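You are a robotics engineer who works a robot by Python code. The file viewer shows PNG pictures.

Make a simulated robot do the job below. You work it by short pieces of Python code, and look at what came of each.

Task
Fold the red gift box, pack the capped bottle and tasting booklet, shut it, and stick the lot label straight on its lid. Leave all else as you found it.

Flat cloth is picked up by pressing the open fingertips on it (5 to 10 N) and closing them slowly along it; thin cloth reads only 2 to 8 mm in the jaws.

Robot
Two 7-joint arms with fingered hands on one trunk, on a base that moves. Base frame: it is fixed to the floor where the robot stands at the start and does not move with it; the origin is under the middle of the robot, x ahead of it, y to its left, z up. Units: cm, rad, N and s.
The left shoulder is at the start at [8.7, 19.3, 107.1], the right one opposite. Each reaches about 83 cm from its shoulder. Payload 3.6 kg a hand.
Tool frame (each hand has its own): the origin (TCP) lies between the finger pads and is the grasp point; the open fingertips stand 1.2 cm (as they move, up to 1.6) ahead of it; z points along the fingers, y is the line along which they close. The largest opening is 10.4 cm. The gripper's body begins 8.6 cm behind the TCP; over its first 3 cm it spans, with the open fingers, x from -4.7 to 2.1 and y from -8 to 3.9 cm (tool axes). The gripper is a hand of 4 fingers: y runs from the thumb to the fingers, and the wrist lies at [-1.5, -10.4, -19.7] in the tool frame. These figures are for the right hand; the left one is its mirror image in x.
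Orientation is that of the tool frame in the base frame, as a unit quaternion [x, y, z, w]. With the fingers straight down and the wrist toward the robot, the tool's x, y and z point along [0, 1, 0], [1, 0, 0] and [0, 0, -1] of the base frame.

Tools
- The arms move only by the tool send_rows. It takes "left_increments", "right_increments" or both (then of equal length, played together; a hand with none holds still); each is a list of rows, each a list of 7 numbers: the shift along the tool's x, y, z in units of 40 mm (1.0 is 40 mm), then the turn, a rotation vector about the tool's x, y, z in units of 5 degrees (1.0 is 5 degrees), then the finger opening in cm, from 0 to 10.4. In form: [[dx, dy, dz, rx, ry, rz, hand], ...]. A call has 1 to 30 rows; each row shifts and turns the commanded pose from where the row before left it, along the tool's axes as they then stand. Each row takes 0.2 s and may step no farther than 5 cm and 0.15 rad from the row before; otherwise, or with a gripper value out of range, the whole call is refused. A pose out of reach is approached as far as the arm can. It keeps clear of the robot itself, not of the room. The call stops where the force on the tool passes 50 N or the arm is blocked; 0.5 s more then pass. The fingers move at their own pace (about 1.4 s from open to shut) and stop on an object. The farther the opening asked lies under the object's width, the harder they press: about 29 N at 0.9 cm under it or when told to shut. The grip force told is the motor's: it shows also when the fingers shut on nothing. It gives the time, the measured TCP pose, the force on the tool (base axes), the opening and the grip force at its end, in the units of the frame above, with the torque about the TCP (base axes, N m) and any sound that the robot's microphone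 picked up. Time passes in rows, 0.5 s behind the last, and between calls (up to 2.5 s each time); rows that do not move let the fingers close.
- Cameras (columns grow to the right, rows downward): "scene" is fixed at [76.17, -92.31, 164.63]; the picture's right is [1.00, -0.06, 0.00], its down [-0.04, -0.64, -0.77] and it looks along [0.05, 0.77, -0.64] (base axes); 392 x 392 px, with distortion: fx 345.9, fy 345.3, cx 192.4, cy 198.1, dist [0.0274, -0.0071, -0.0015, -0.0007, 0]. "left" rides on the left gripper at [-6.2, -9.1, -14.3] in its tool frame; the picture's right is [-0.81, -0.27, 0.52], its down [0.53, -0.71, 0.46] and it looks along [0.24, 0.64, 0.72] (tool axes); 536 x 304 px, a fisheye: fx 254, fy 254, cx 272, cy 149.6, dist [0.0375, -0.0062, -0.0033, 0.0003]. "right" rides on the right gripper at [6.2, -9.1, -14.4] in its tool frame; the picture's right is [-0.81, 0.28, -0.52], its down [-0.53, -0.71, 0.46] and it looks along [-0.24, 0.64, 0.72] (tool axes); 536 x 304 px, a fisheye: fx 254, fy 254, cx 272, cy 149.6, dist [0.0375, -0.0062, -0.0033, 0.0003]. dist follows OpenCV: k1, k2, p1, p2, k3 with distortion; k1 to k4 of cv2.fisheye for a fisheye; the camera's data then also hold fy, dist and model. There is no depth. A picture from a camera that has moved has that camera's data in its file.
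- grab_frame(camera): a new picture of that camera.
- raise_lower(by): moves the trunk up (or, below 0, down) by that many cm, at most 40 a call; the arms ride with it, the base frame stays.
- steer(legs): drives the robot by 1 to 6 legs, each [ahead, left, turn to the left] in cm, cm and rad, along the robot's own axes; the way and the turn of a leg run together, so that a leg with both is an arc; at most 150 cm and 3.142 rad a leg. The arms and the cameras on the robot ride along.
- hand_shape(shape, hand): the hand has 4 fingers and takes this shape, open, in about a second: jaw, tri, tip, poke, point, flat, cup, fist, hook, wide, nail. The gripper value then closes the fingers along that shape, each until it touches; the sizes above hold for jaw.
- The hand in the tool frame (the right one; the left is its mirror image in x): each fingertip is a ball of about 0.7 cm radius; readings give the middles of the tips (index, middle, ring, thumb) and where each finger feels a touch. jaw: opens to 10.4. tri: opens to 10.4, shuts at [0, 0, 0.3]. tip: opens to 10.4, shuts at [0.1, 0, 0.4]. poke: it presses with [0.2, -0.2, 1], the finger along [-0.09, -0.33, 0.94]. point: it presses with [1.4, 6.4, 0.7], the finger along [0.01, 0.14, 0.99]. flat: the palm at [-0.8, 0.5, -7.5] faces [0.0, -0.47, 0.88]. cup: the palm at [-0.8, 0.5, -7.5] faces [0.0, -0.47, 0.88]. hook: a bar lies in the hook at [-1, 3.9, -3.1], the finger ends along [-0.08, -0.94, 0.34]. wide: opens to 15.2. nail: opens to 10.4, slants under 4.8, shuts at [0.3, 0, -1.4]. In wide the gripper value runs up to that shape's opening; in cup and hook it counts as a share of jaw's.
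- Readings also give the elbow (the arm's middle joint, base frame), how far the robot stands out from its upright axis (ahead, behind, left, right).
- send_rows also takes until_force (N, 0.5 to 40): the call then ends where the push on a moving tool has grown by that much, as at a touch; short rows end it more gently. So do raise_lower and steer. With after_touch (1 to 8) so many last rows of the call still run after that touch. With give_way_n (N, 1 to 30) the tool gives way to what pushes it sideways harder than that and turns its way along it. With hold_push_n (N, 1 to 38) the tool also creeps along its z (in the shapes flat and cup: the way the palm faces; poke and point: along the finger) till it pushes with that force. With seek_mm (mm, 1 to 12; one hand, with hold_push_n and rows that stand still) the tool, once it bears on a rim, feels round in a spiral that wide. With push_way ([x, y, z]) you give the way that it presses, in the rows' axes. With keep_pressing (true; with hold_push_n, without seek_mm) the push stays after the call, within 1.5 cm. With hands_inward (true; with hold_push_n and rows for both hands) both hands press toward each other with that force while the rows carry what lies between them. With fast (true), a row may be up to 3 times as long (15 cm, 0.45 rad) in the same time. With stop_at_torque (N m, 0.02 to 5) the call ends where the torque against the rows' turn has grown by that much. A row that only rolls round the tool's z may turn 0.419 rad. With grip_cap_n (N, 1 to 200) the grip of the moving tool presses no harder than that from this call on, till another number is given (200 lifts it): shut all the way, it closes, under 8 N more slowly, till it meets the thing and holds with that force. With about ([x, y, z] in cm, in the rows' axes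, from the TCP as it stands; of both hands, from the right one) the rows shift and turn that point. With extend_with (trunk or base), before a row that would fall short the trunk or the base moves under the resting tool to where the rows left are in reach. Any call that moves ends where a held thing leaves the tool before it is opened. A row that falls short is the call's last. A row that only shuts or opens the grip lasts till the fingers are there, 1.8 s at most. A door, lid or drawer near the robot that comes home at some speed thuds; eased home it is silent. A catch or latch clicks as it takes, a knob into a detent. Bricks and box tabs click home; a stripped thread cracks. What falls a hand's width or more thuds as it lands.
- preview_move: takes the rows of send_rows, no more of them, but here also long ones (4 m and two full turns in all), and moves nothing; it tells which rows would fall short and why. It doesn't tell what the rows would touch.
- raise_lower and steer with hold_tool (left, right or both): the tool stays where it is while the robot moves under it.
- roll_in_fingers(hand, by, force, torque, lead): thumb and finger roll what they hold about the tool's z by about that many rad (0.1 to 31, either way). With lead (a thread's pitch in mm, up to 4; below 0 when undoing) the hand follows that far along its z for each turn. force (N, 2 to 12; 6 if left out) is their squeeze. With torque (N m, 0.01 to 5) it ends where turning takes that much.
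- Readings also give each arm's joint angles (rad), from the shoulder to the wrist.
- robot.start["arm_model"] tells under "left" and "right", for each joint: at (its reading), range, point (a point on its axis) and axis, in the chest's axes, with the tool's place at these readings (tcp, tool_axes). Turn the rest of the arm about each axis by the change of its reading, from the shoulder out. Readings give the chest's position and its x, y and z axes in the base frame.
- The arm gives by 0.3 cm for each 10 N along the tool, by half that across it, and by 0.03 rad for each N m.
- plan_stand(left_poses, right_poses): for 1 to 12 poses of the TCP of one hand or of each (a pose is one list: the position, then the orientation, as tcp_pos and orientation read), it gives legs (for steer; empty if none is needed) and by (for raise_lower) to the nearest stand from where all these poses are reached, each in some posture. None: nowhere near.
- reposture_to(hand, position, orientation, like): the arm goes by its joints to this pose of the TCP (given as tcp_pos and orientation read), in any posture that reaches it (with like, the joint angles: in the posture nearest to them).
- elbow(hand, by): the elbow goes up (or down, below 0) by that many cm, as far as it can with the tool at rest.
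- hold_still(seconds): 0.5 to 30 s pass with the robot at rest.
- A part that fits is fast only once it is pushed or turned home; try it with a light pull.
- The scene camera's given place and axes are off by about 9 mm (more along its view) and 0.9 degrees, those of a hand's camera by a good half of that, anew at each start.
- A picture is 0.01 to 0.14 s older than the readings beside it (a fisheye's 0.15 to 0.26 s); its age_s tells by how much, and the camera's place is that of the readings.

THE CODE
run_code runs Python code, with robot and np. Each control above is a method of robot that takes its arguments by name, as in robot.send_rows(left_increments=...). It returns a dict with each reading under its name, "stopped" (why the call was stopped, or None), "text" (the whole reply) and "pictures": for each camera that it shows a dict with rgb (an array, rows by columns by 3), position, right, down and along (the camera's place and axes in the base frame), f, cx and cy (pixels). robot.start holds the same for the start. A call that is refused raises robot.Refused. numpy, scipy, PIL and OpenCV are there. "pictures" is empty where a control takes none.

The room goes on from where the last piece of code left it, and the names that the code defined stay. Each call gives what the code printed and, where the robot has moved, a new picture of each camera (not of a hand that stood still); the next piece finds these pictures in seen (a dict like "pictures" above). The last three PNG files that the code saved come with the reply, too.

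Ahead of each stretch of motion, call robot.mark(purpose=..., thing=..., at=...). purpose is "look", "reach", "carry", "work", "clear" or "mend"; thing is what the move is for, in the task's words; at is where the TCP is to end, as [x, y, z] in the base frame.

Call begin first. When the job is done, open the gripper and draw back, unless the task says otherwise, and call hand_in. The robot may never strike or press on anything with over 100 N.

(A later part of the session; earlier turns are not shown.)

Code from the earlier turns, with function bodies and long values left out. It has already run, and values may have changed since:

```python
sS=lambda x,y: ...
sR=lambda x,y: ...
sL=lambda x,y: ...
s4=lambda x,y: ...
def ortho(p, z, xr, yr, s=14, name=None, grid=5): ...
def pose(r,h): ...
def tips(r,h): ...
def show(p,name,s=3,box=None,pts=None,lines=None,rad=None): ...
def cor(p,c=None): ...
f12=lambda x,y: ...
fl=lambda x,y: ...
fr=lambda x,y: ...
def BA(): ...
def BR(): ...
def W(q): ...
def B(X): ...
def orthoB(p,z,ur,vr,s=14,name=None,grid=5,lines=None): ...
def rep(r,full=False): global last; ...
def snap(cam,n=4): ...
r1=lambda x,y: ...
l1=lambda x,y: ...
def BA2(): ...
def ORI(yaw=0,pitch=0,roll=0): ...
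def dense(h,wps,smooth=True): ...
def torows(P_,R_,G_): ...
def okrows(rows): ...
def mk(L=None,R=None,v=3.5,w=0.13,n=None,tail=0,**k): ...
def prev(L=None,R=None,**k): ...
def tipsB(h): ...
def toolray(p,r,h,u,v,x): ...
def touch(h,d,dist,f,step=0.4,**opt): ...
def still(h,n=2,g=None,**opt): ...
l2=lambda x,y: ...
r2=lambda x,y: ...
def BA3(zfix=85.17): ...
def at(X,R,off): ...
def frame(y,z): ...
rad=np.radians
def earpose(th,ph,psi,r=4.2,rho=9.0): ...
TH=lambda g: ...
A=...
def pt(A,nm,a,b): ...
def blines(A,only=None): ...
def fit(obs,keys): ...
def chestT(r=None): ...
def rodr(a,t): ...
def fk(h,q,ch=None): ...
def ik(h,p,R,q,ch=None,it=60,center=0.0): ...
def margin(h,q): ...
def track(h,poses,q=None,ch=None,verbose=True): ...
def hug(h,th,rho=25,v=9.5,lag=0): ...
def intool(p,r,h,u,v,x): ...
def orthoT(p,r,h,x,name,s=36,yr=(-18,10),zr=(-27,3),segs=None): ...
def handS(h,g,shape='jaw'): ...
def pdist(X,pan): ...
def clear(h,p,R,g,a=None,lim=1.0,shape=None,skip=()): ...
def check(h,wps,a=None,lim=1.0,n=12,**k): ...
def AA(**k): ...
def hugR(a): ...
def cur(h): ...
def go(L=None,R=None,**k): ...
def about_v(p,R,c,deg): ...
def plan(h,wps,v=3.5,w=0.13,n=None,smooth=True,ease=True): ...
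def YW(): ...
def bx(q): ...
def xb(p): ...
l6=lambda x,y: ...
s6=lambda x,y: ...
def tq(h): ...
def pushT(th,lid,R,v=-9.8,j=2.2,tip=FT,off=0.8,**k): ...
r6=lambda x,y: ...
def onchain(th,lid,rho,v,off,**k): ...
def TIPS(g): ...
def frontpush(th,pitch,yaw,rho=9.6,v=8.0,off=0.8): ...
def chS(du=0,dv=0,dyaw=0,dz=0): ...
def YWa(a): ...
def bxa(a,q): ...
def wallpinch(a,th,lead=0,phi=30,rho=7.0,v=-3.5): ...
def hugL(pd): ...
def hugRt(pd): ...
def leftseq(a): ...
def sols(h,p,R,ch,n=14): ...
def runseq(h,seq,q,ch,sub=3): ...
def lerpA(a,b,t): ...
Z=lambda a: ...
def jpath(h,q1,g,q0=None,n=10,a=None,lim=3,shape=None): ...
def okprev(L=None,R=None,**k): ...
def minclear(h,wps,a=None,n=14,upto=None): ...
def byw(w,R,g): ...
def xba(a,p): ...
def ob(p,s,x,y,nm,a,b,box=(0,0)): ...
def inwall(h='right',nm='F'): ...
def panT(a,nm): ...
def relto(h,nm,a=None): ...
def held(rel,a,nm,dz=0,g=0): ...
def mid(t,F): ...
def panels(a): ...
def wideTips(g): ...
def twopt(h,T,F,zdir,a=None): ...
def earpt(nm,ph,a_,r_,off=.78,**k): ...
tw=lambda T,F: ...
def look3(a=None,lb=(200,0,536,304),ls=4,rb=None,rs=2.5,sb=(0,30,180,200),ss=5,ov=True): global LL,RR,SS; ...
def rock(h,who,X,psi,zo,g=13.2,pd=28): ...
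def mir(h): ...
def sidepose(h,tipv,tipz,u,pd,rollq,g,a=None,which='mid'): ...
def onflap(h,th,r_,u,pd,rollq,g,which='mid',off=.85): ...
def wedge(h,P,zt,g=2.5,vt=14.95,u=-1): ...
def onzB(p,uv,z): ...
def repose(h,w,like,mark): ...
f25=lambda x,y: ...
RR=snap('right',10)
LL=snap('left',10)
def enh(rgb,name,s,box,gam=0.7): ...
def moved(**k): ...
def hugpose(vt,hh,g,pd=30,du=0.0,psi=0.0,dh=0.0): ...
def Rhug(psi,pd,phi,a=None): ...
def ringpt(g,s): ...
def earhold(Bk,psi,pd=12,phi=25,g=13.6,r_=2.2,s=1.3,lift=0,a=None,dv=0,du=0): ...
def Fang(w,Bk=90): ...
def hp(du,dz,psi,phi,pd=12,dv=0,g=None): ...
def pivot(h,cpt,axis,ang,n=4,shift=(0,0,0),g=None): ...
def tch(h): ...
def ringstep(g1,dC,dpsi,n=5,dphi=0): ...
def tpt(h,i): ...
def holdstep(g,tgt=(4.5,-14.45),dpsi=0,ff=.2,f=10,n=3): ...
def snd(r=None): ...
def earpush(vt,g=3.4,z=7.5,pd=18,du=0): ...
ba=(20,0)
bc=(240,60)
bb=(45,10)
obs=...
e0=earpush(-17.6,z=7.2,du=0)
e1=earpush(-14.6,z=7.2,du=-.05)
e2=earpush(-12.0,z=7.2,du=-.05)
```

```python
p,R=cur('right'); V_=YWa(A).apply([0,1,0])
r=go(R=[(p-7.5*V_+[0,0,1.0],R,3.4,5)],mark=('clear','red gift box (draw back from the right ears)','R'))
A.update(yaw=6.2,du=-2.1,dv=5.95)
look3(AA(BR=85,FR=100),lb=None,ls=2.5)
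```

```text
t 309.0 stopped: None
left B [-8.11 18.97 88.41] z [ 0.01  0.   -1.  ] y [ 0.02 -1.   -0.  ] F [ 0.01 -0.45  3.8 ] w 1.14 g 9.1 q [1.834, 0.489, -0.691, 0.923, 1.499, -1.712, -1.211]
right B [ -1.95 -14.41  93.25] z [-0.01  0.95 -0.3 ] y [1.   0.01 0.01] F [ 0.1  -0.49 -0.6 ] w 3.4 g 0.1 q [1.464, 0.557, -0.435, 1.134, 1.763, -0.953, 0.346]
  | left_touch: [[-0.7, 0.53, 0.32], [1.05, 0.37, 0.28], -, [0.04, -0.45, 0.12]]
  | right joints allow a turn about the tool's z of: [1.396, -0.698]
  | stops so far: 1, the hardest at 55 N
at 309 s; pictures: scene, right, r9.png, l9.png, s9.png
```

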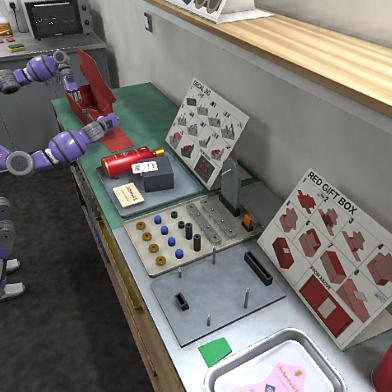

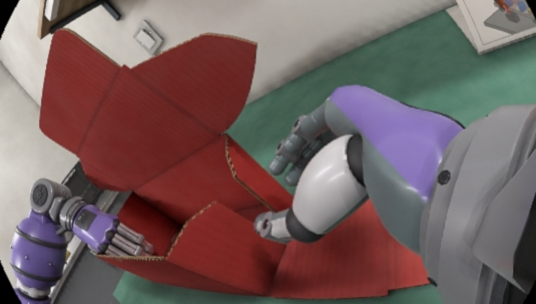

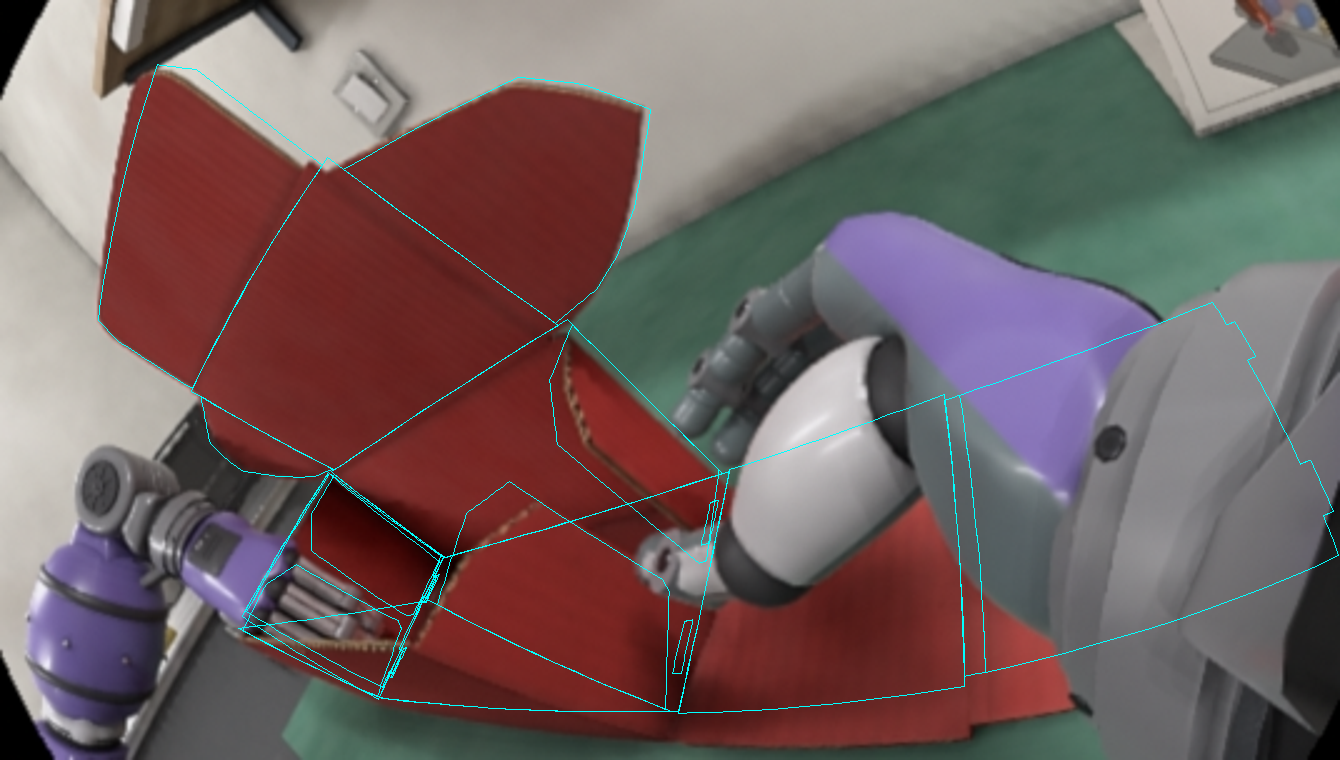

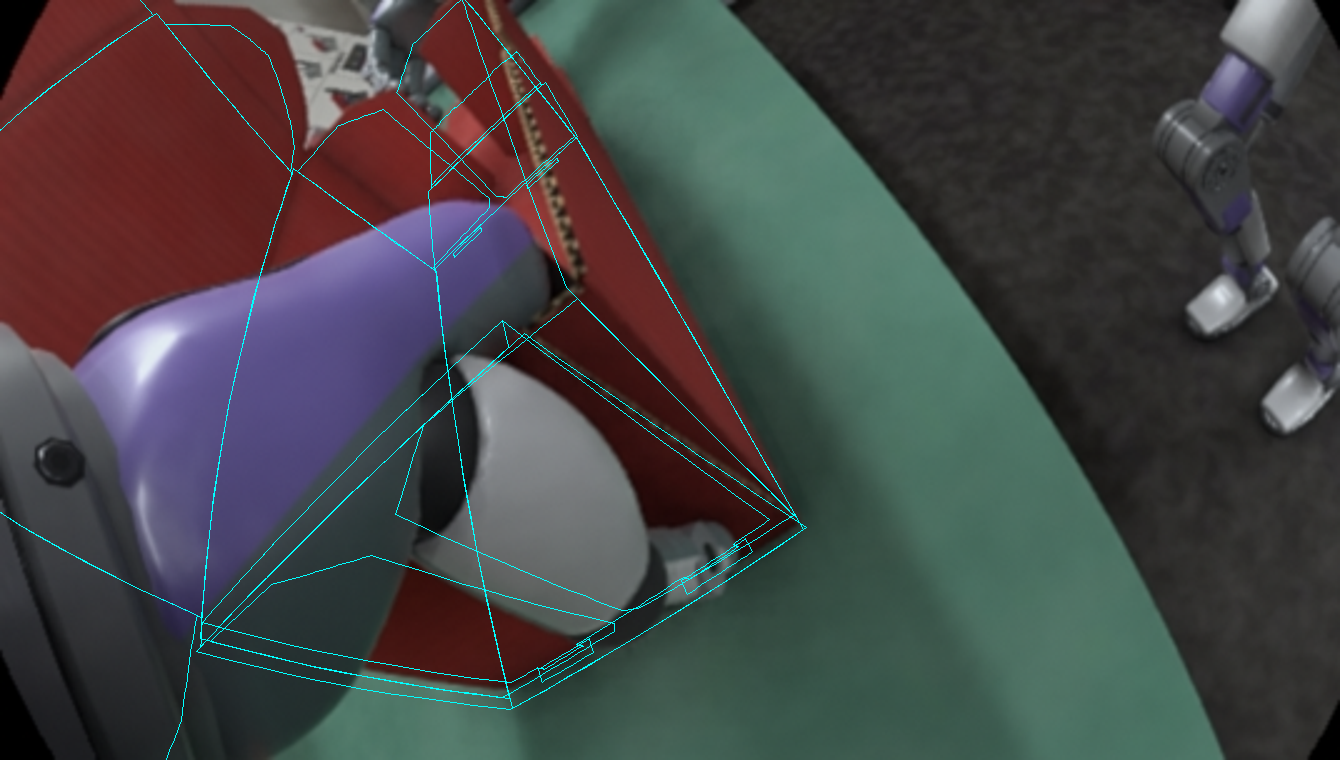

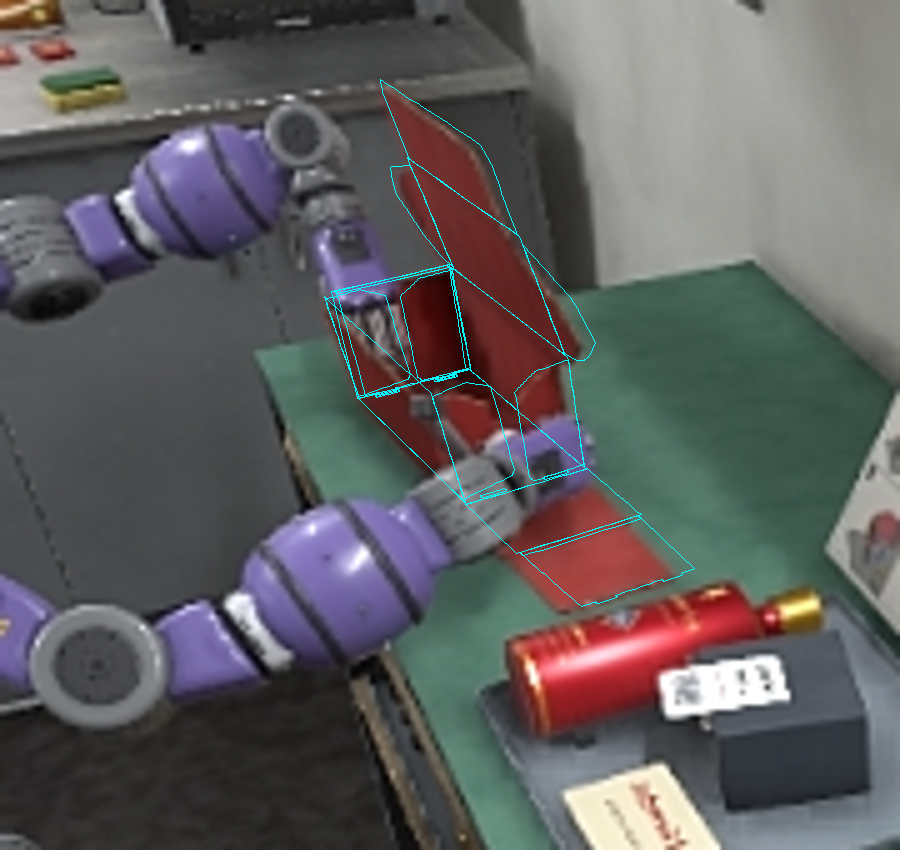

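```python
show(cor(RR),'a.png',s=4,box=(20,10,320,304))
```

```text
at 309 s; pictures: a.png
```

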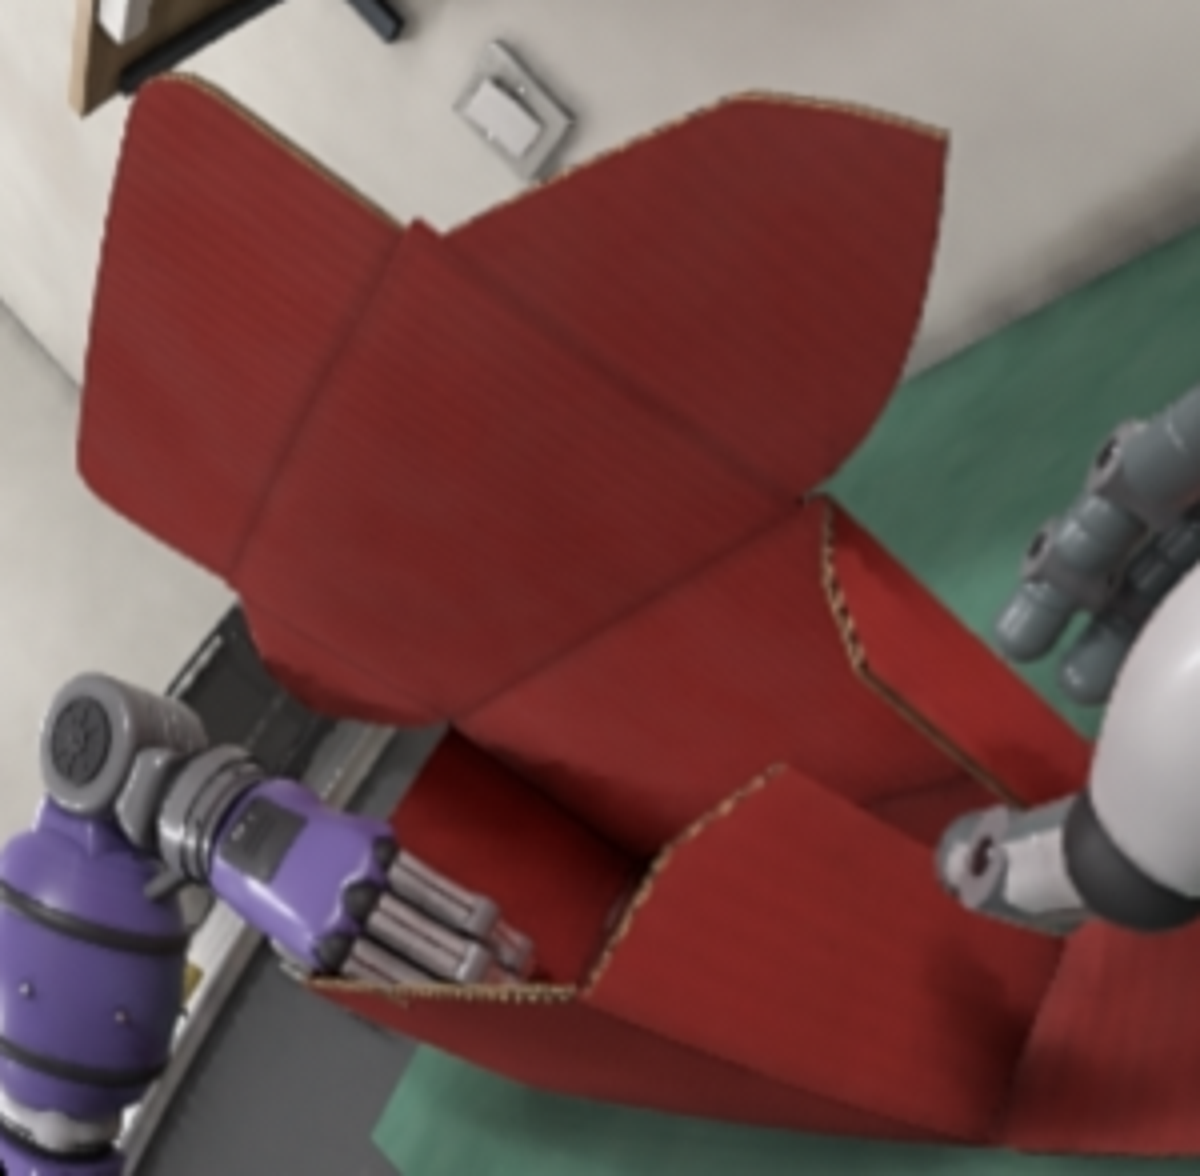

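```python
ba=(20,10)
obs=[ob(RR,4,580,993,'F',-13.8,11.35,ba),ob(RR,4,305,982,'F',13.8,11.35,ba),ob(RR,4,535,1087,'F',14.2,0,ba),ob(RR,4,1008,1148,'base',-14.2,-6.3,ba),
ob(RR,4,417,218,'lid',-13.18,11.9,ba),ob(RR,4,228,582,'lid',13.18,11.9,ba),ob(RR,4,948,133,'dR',5.15,10.25,ba),ob(RR,4,448,718,'B',13.18,11.35,ba),ob(RR,4,805,499,'B',-13.18,11.35,ba),
ob(RR,4,665,852,'FR',10.9,3.6,ba),ob(RR,4,778,765,'FR',9.55,5.9,ba),ob(RR,4,862,672,'BR',9.55,5.9,ba),ob(RR,4,826,575,'BR',10.9,3.6,ba),
ob(RR,2.5,970,738,'oR',-6.3,11.45),ob(SS,5,562,612,'iR',-5.55,11.05,(0,30)),ob(LL,2.5,505,688,'oL',6.3,0),ob(LL,2.5,803,529,'oL',-6.3,0),ob(LL,2.5,578,283,'F',13.8,11.35)]
fit(obs,['du','dv','yaw','F','Bk','FR','BR','lid'])
show(cor(RR),'r9.png',s=2.5,lines=blines(A))
```

```text
{'du': -2.62, 'dv': 5.55, 'yaw': 3.58, 'F': 83.38, 'Bk': 89.79, 'FR': 76.39, 'BR': 66.81, 'lid': 11.62} res [-0.9 -0.3 -1.1 -2.6 -1.6 -3.  -2.9 -0.3  1.4  1.   0.3 -0.4  3.5  3.9  3.  -2.2  1.8  0.4  2.6 -5.3 -0.3 -1.6  0.4  0.7  0.5  0.6 -1.8  0.9 -0.9
  0.6  0.   2.5 -0.2 -0.5  0.6 -1.8]
at 309 s; pictures: r9.png
```

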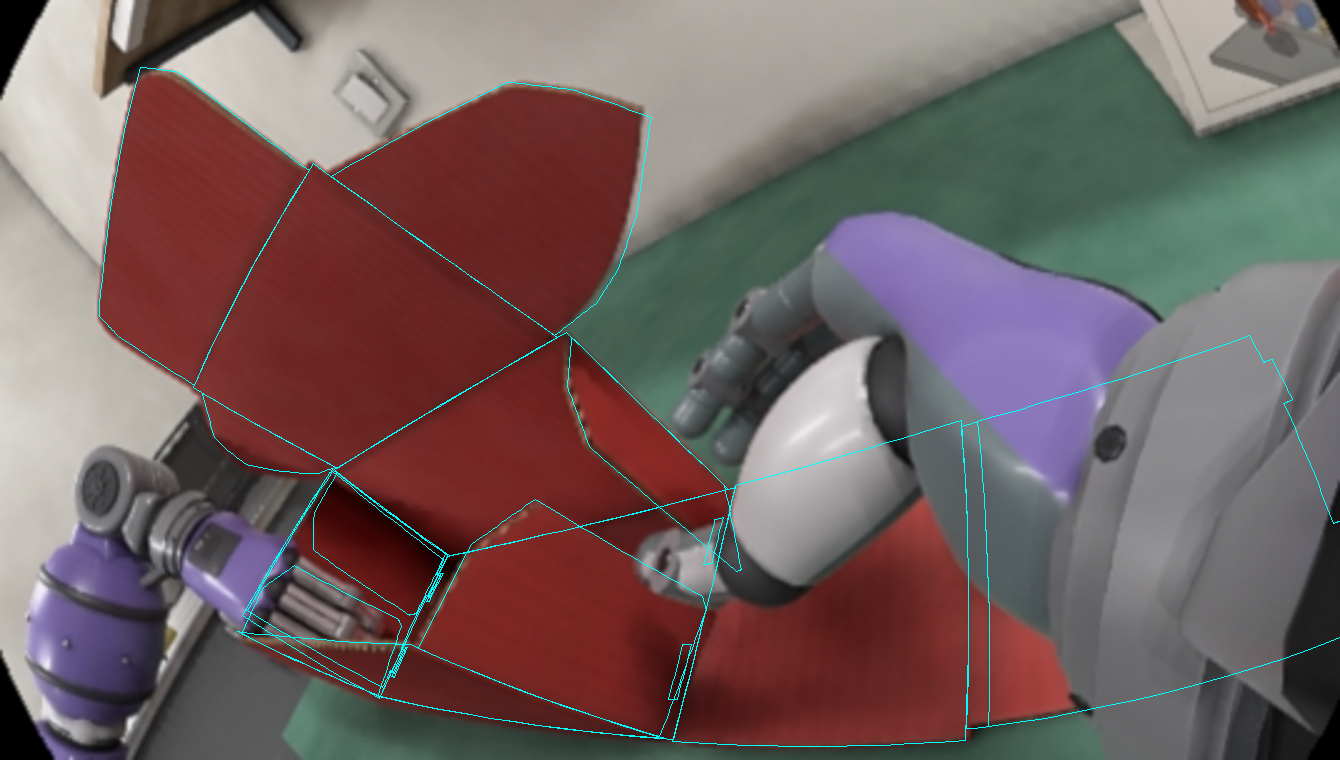

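```python
def brpose(ph,psi,r_=3.9,z=7.3,g=3.4,pd=18):
    t=rad(ph); X=(6.2-r_*np.sin(t)+.85*np.cos(t),-13.8-r_*np.cos(t)-.85*np.sin(t),z); return rock('right','F',X,psi,z-.6,g,pd)
wp=[brpose(62,4),brpose(90,10),brpose(120,19),brpose(145,27),brpose(163,32)]
for w,ph,fr in zip(wp,(67,90,120,145,163),(76,105,125,135,140)): print(ph,clear('right',*w,AA(BR=ph,FR=fr),.7))
print(okprev(R=wp))
```

```text
67 {'FR:thumbtip': 0.2, 'BR:indextip': 0.4}
90 {'FR:thumbtip': 0.4, 'BR:indextip': 0.1, 'BR:middletip': 0.6}
120 {'FR:thumbtip': -0.3, 'FR:thumb': 0.1, 'BR:indextip': 0.2, 'BR:middletip': 0.6}
145 {'FR:thumb': -0.4, 'FR:thumbtip': -0.3, 'BR:indextip': 0.2, 'BR:middletip': 0.6}
163 {'F:palm': 0.3, 'F:thumb': 0.6, 'FR:thumb': -0.2, 'FR:palm': 0.3, 'BR:indextip': 0.2, 'BR:middletip': 0.5}
(True, 7, 'every row is in reach')
at 309 s; pictures: scene
```

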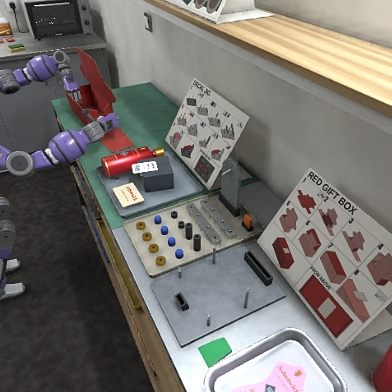

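```python
robot.mark(purpose='work',thing='red gift box (hold it down)',at=[round(float(x),1) for x in W(cur('left')[0])])
r=rep(robot.send_rows(left_increments=[[0,0,.03,0,0,0,.3]]*2,hold_push_n=18,keep_pressing=True,grip_cap_n=28))
wp=[(*brpose(62,4),2),(*brpose(90,10),2),(*brpose(120,18),2),(*brpose(145,24),2),(*brpose(164,28),3)]
r=go(R=wp,ease=False,tail=2,mark=('work','red gift box (fold the back right ear further in)','R'),until_force=5)
tch('right'); look3(AA(BR=160,FR=135),lb=None,ls=2.5)
```

```text
t 309.9 stopped: None
left B [-8.06 18.92 88.28] z [ 0.01  0.   -1.  ] y [ 0.02 -1.   -0.  ] F [-0.61  2.71 18.  ] w 0.73 g 17.6 q [1.831, 0.487, -0.688, 0.923, 1.497, -1.709, -1.215]
right B [ -1.94 -14.36  93.34] z [-0.01  0.95 -0.3 ] y [1.   0.01 0.01] F [ 0.33 -0.48 -0.1 ] w 3.4 g 0.1 q [1.464, 0.555, -0.435, 1.136, 1.763, -0.953, 0.346]
  | left_still pressing with: 18
  | left_touch: [[-0.74, 0.38, 0.28], [1.06, 0.42, 0.25], [2.76, 0.42, 0.03], [0.11, -0.51, 0.19]]
  | left joints allow a turn about the tool's z of: [0.349, -3.665]
  | stops so far: 1, the hardest at 55 N
t 312.8 stopped: stopped in row 4 (right hand): the force on the tool changed by as much as was asked; the commanded pose now lies on the row's line, as far along as the tool got
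left B [-8.06 18.95 88.24] z [ 0.02 -0.   -1.  ] y [ 0.02 -1.    0.  ] F [-1.16  1.76 18.1 ] w 0.88 g 17.7 q [1.831, 0.487, -0.688, 0.923, 1.499, -1.709, -1.218]
right B [ -1.34 -10.23  92.03] z [ 0.12  0.94 -0.31] y [ 0.99 -0.13  0.02] F [ 0.72 -1.99  0.1 ] w 3.22 g 0.1 q [1.405, 0.564, -0.55, 1.33, 1.555, -0.691, 0.625]
  | left_still pressing with: 18
  | left_touch: [[-0.49, 0.41, 0.35], [1.0, 0.3, 0.29], [2.69, 0.46, -0.05], [0.09, -0.49, 0.18]]
  | right_touch: [[0.95, 2.52, 1.24], -, -, [0.01, -3.63, -0.61]]
  | right joints allow a turn about the tool's z of: [1.571, -1.047]
  | stops so far: 1, the hardest at 55 N
  | stopped in row 4 (right hand): the force on the tool changed by as much as was asked; the commanded pose now lies on the row's line, as far along as the tool got
right touch [  3.03 -14.85   7.42]
right touch [ -3.39 -15.71   7.  ]
[[2.78, -15.59, 7.37], [2.7, -16.23, 5.69], [2.63, -17.11, 4.33], [-2.05, -15.03, 6.79]]
at 313 s; pictures: scene, right, r9.png, l9.png, s9.png
```

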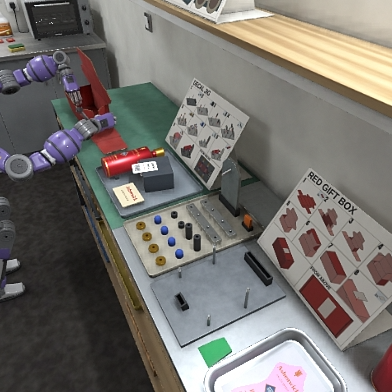

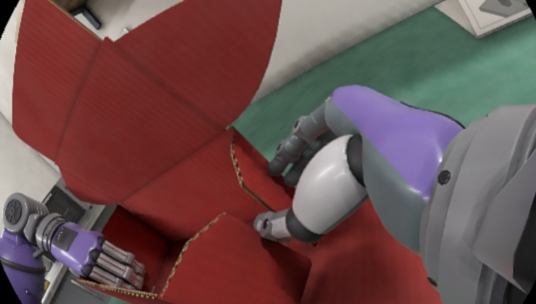

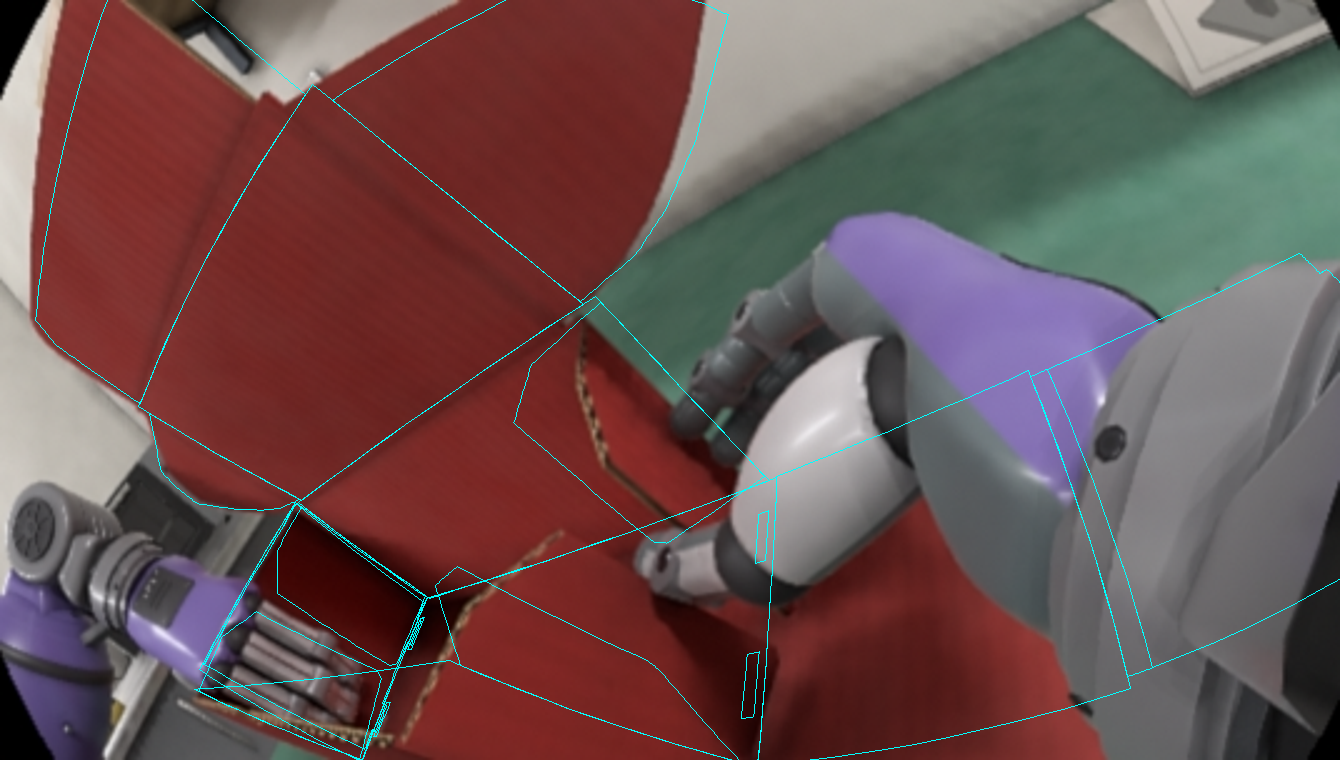

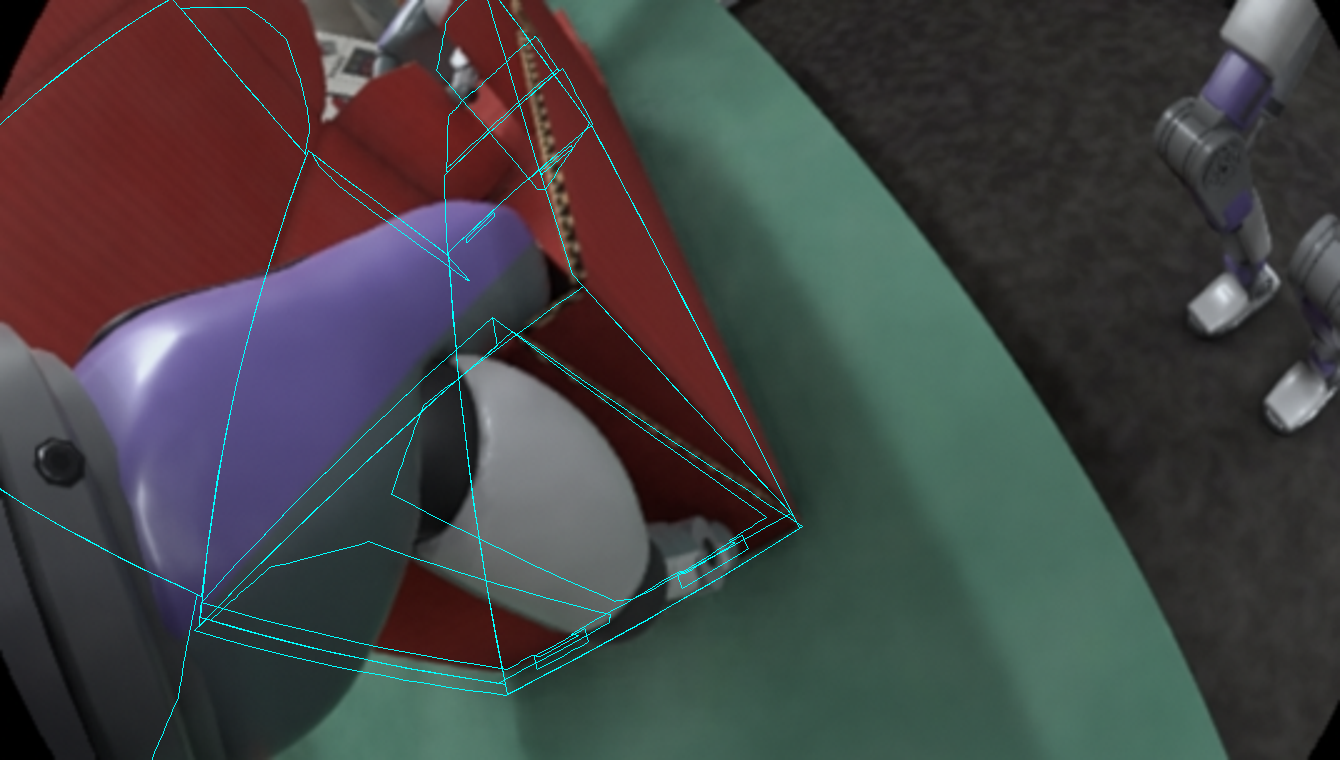

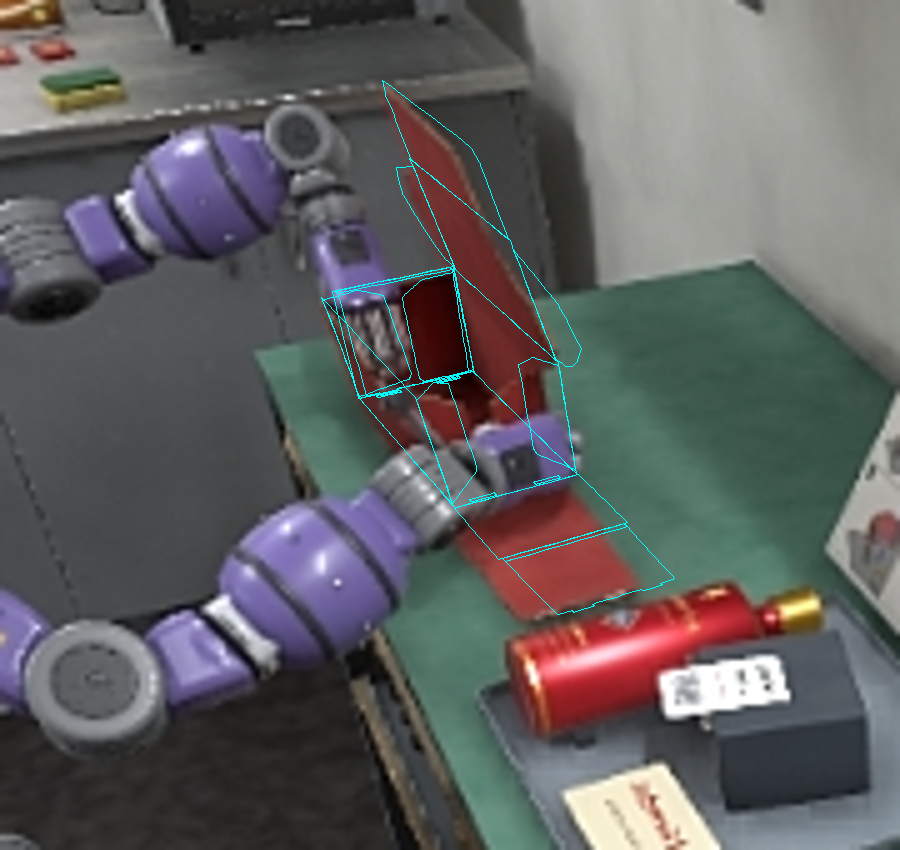

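```python
show(cor(RR),'a.png',s=4,box=(0,0,340,304))
```

```text
at 313 s; pictures: a.png
```

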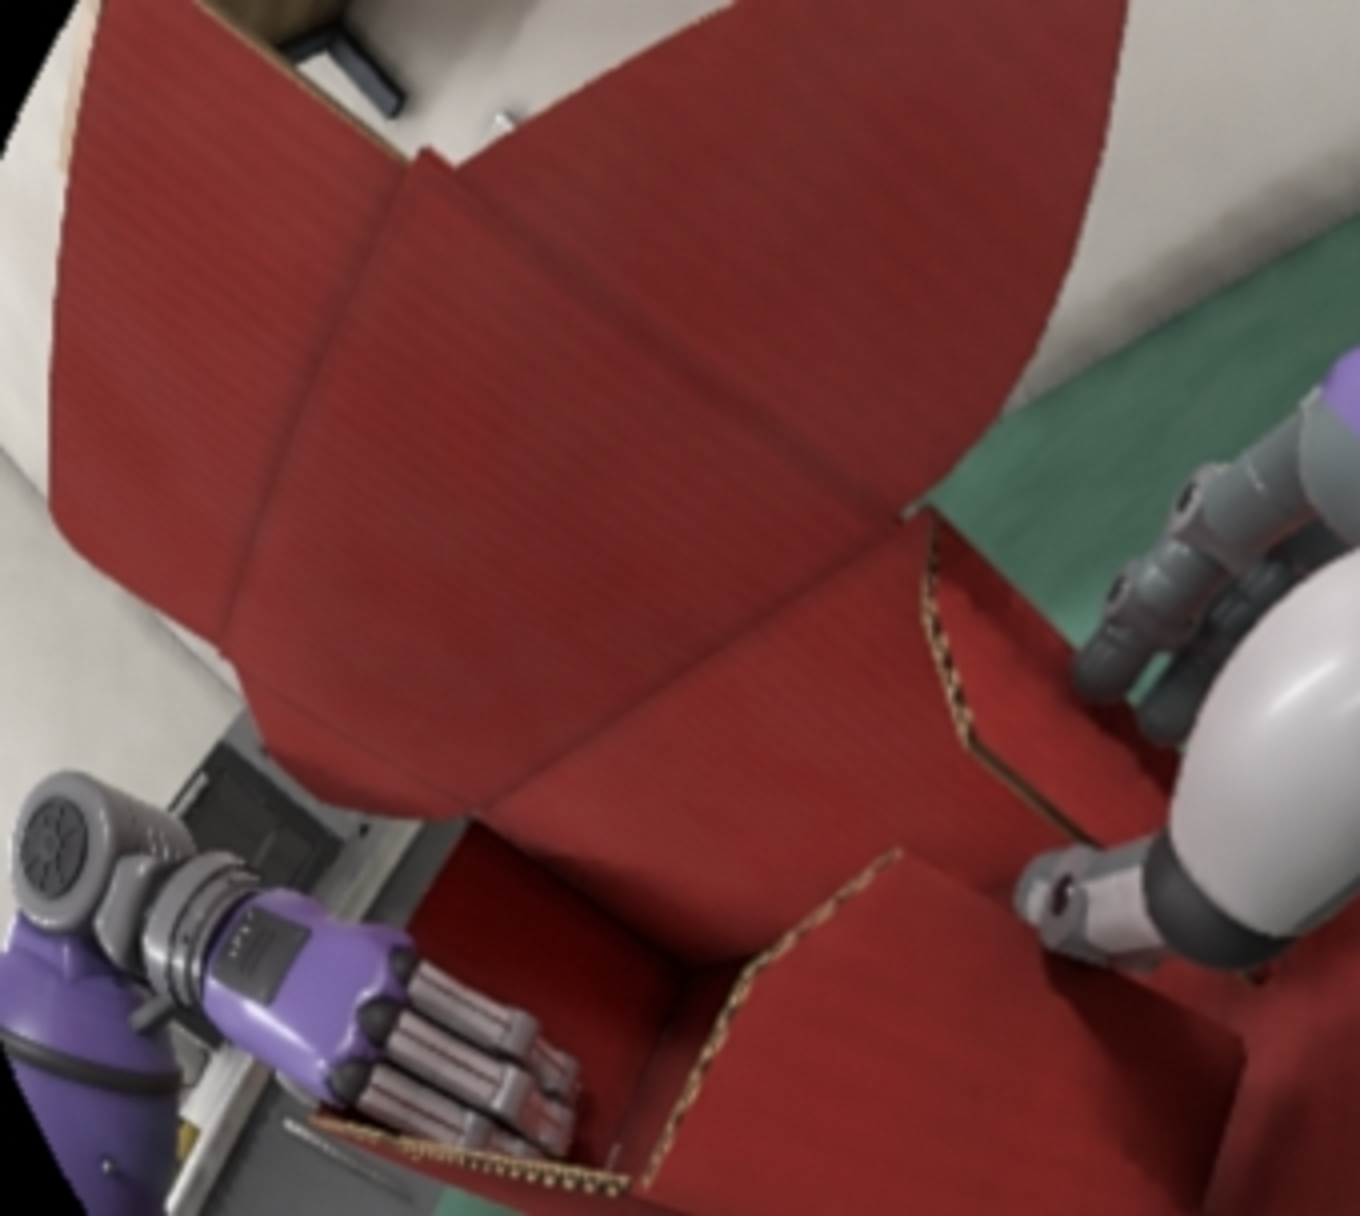

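```python
ba=(0,0)
obs=[ob(RR,4,630,1190,'F',-13.8,11.35,ba),ob(RR,4,310,1118,'F',13.8,11.35,ba),
ob(RR,4,427,146,'lid',-13.18,11.9,ba),ob(RR,4,218,648,'lid',13.18,11.9,ba),ob(RR,4,476,810,'B',13.18,11.35,ba),ob(RR,4,902,517,'B',-13.18,11.35,ba),
ob(RR,4,748,975,'FR',10.9,3.6,ba),ob(RR,4,897,850,'FR',9.55,5.9,ba),ob(RR,4,1245,1042,'FR',.8,5.9,ba),ob(RR,4,968,745,'BR',9.55,5.9,ba),ob(RR,4,928,615,'BR',10.9,3.6,ba),
ob(SS,5,519,620,'iR',-5.55,11.05,(0,30)),ob(SS,5,642,583,'iR',5.55,11.05,(0,30)),ob(LL,2.5,503,672,'oL',6.3,0),ob(LL,2.5,803,525,'oL',-6.3,0),ob(LL,2.5,582,275,'F',13.8,11.35),ob(LL,2.5,327,120,'B',-13.18,11.35)]
fit(obs,['du','dv','yaw','F','Bk','FR','BR','lid']); tch('right')
show(cor(RR),'r9.png',s=2.5,lines=blines(A))
```

```text
{'du': -3.77, 'dv': 5.2, 'yaw': -0.42, 'F': 83.49, 'Bk': 87.84, 'FR': 81.24, 'BR': 78.45, 'lid': 15.2} res [ 6.8  2.5 -0.5 -2.6  5.4  2.1  1.3  0.5  3.9 -4.1  8.5  0.1  7.1 -3.1  0.7  2.2 -7.  -1.2  0.3  2.5  2.8  1.4 -0.8  1.3 -0.7  2.2  0.9  1.   2.6
  0.9  0.6  0.2  0.   3.6]
right touch [  5.22 -14.24   7.42]
right touch [ -1.13 -15.55   7.  ]
[[5.02, -15.0, 7.37], [4.98, -15.64, 5.69], [4.97, -16.53, 4.33], [0.16, -14.77, 6.79]]
at 313 s; pictures: r9.png
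```

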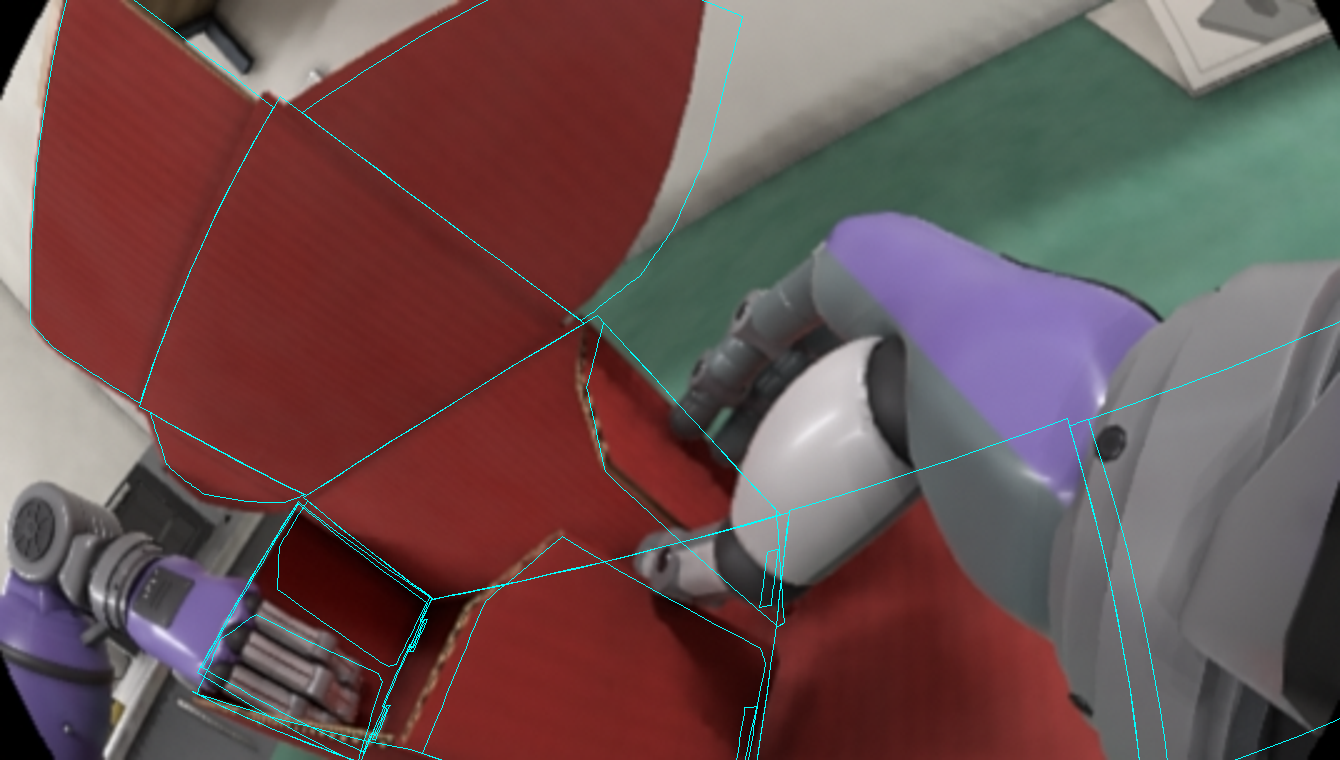

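```python
look3(A,lb=None,ls=2.5,ov=True)
```

```text
at 313 s; pictures: r9.png, l9.png, s9.png
```

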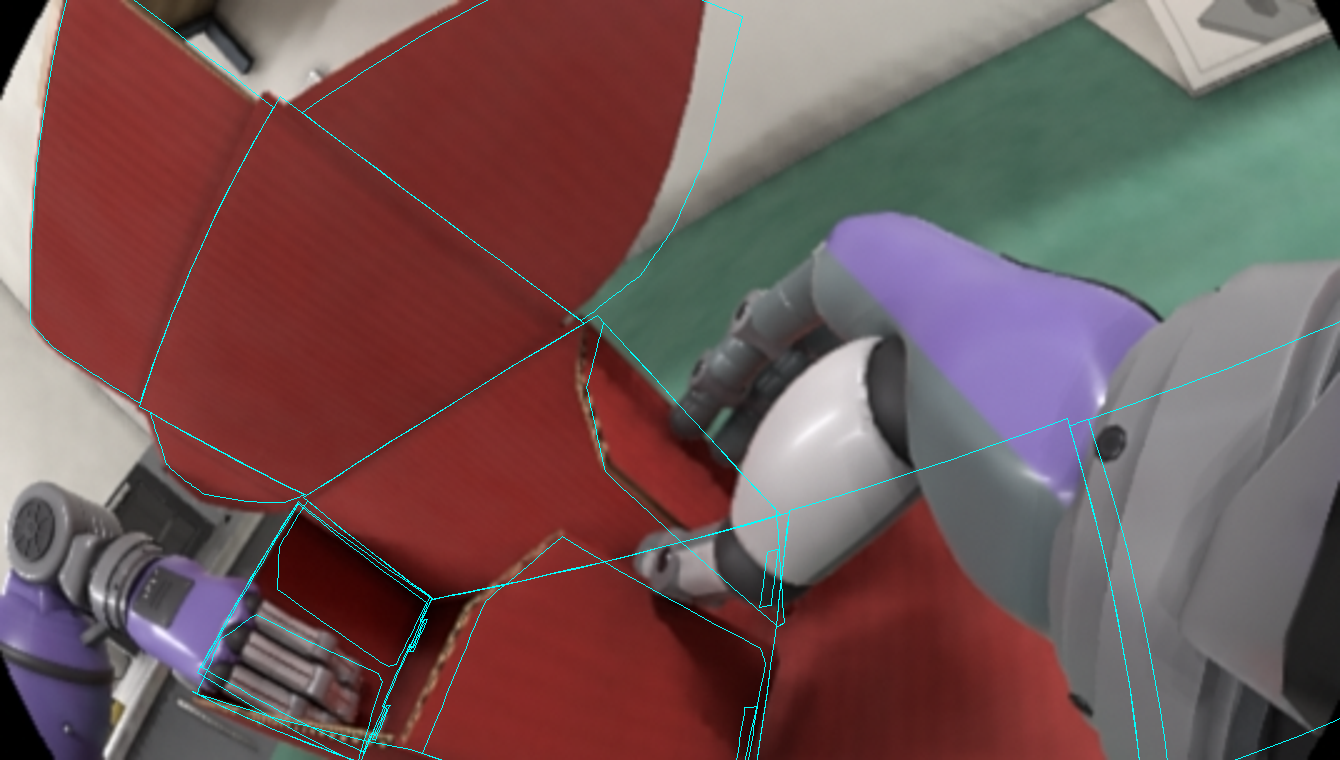

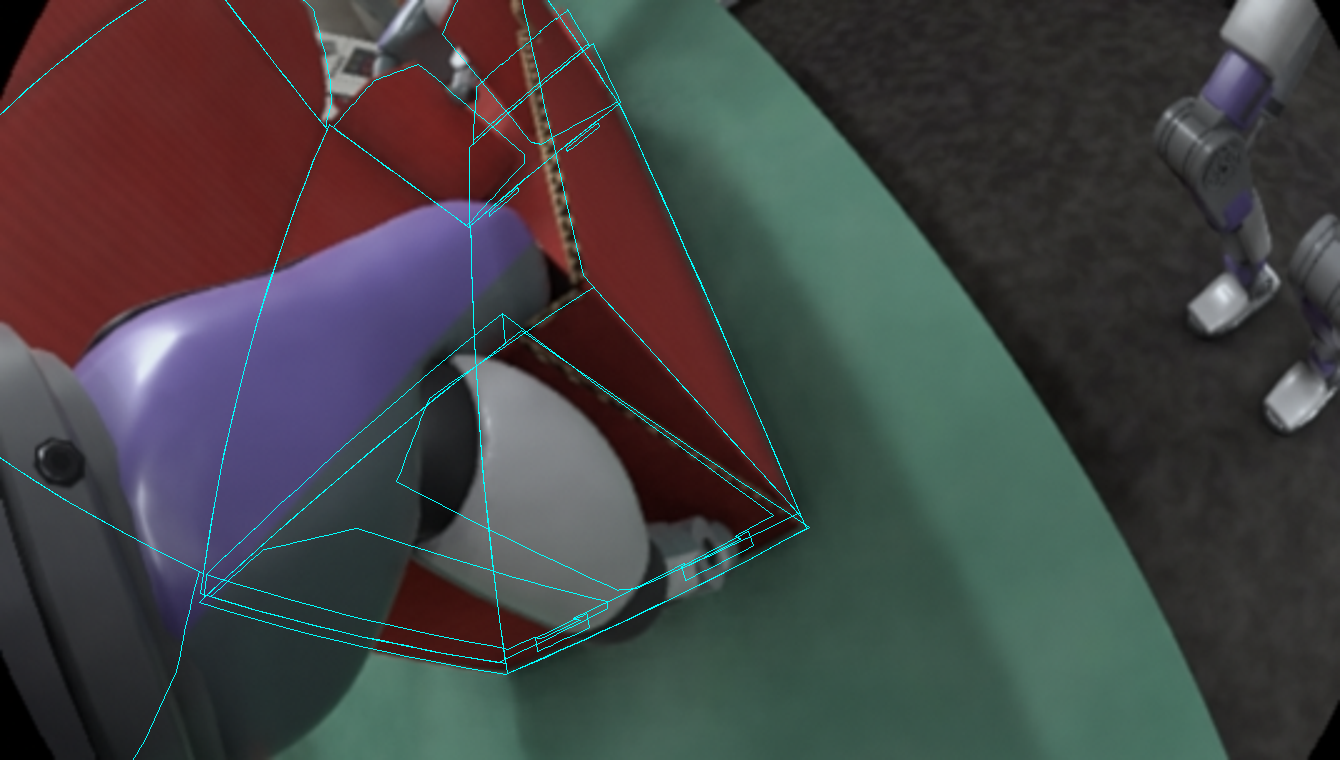

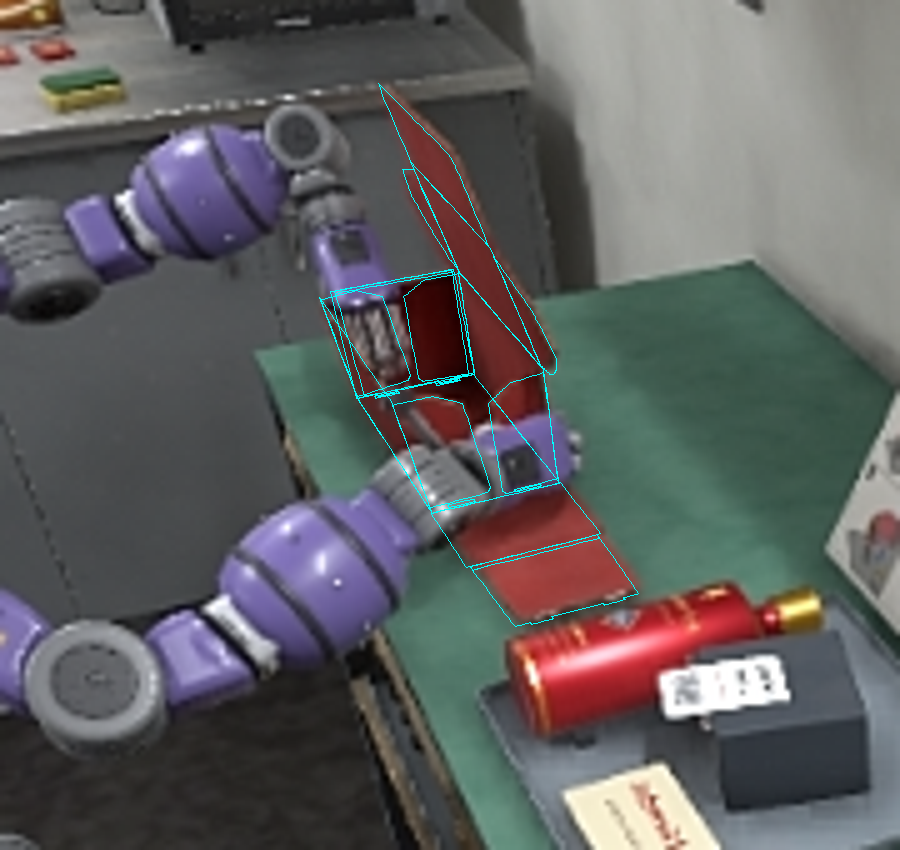

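```python
p,R=cur('right')
print(xba(A,tipsB('right')[0]),xba(A,tipsB('right')[3]))
seq=[(58,3),(90,10),(120,18),(145,24),(164,28)]
w0=(p+np.array([0.1,-2.0,0.2]),R,3.4)
for ph,psi in seq:
    P_,R_,g=brpose(ph,psi); tp=P_+R_.apply(wideTips(g))
    print(ph,[xba(A,t).round(1).tolist() for t in tp[[0,2,3]]],clear('right',P_,R_,g,AA(BR=max(ph,67),FR=90),lim=0.6))
print(okprev(R=[w0]+[brpose(*s) for s in seq]))
```

```text
[  5.02 -15.     7.37] [  0.16 -14.77   6.79]
58 [[3.3, -16.6, 7.3], [3.2, -17.9, 4.2], [-1.5, -16.3, 6.7]] {}
90 [[2.3, -14.7, 7.3], [2.0, -15.9, 4.2], [-2.5, -13.8, 6.7]] {'FR:thumbtip': -0.7, 'BR:indextip': 0.1}
120 [[2.4, -12.6, 7.3], [1.9, -13.8, 4.2], [-2.2, -11.1, 6.7]] {'FR:thumb': -0.6, 'FR:thumbtip': 0.2, 'BR:indextip': 0.3}
145 [[3.3, -11.1, 7.3], [2.7, -12.3, 4.2], [-1.2, -9.1, 6.7]] {'FR:thumb': -1.3, 'BR:indextip': 0.4}
164 [[4.3, -10.3, 7.3], [3.6, -11.4, 4.2], [0.0, -8.0, 6.7]] {'FR:thumb': -1.4, 'BR:indextip': 0.4}
(True, 6, 'every row is in reach')
at 313 s; pictures: scene
```

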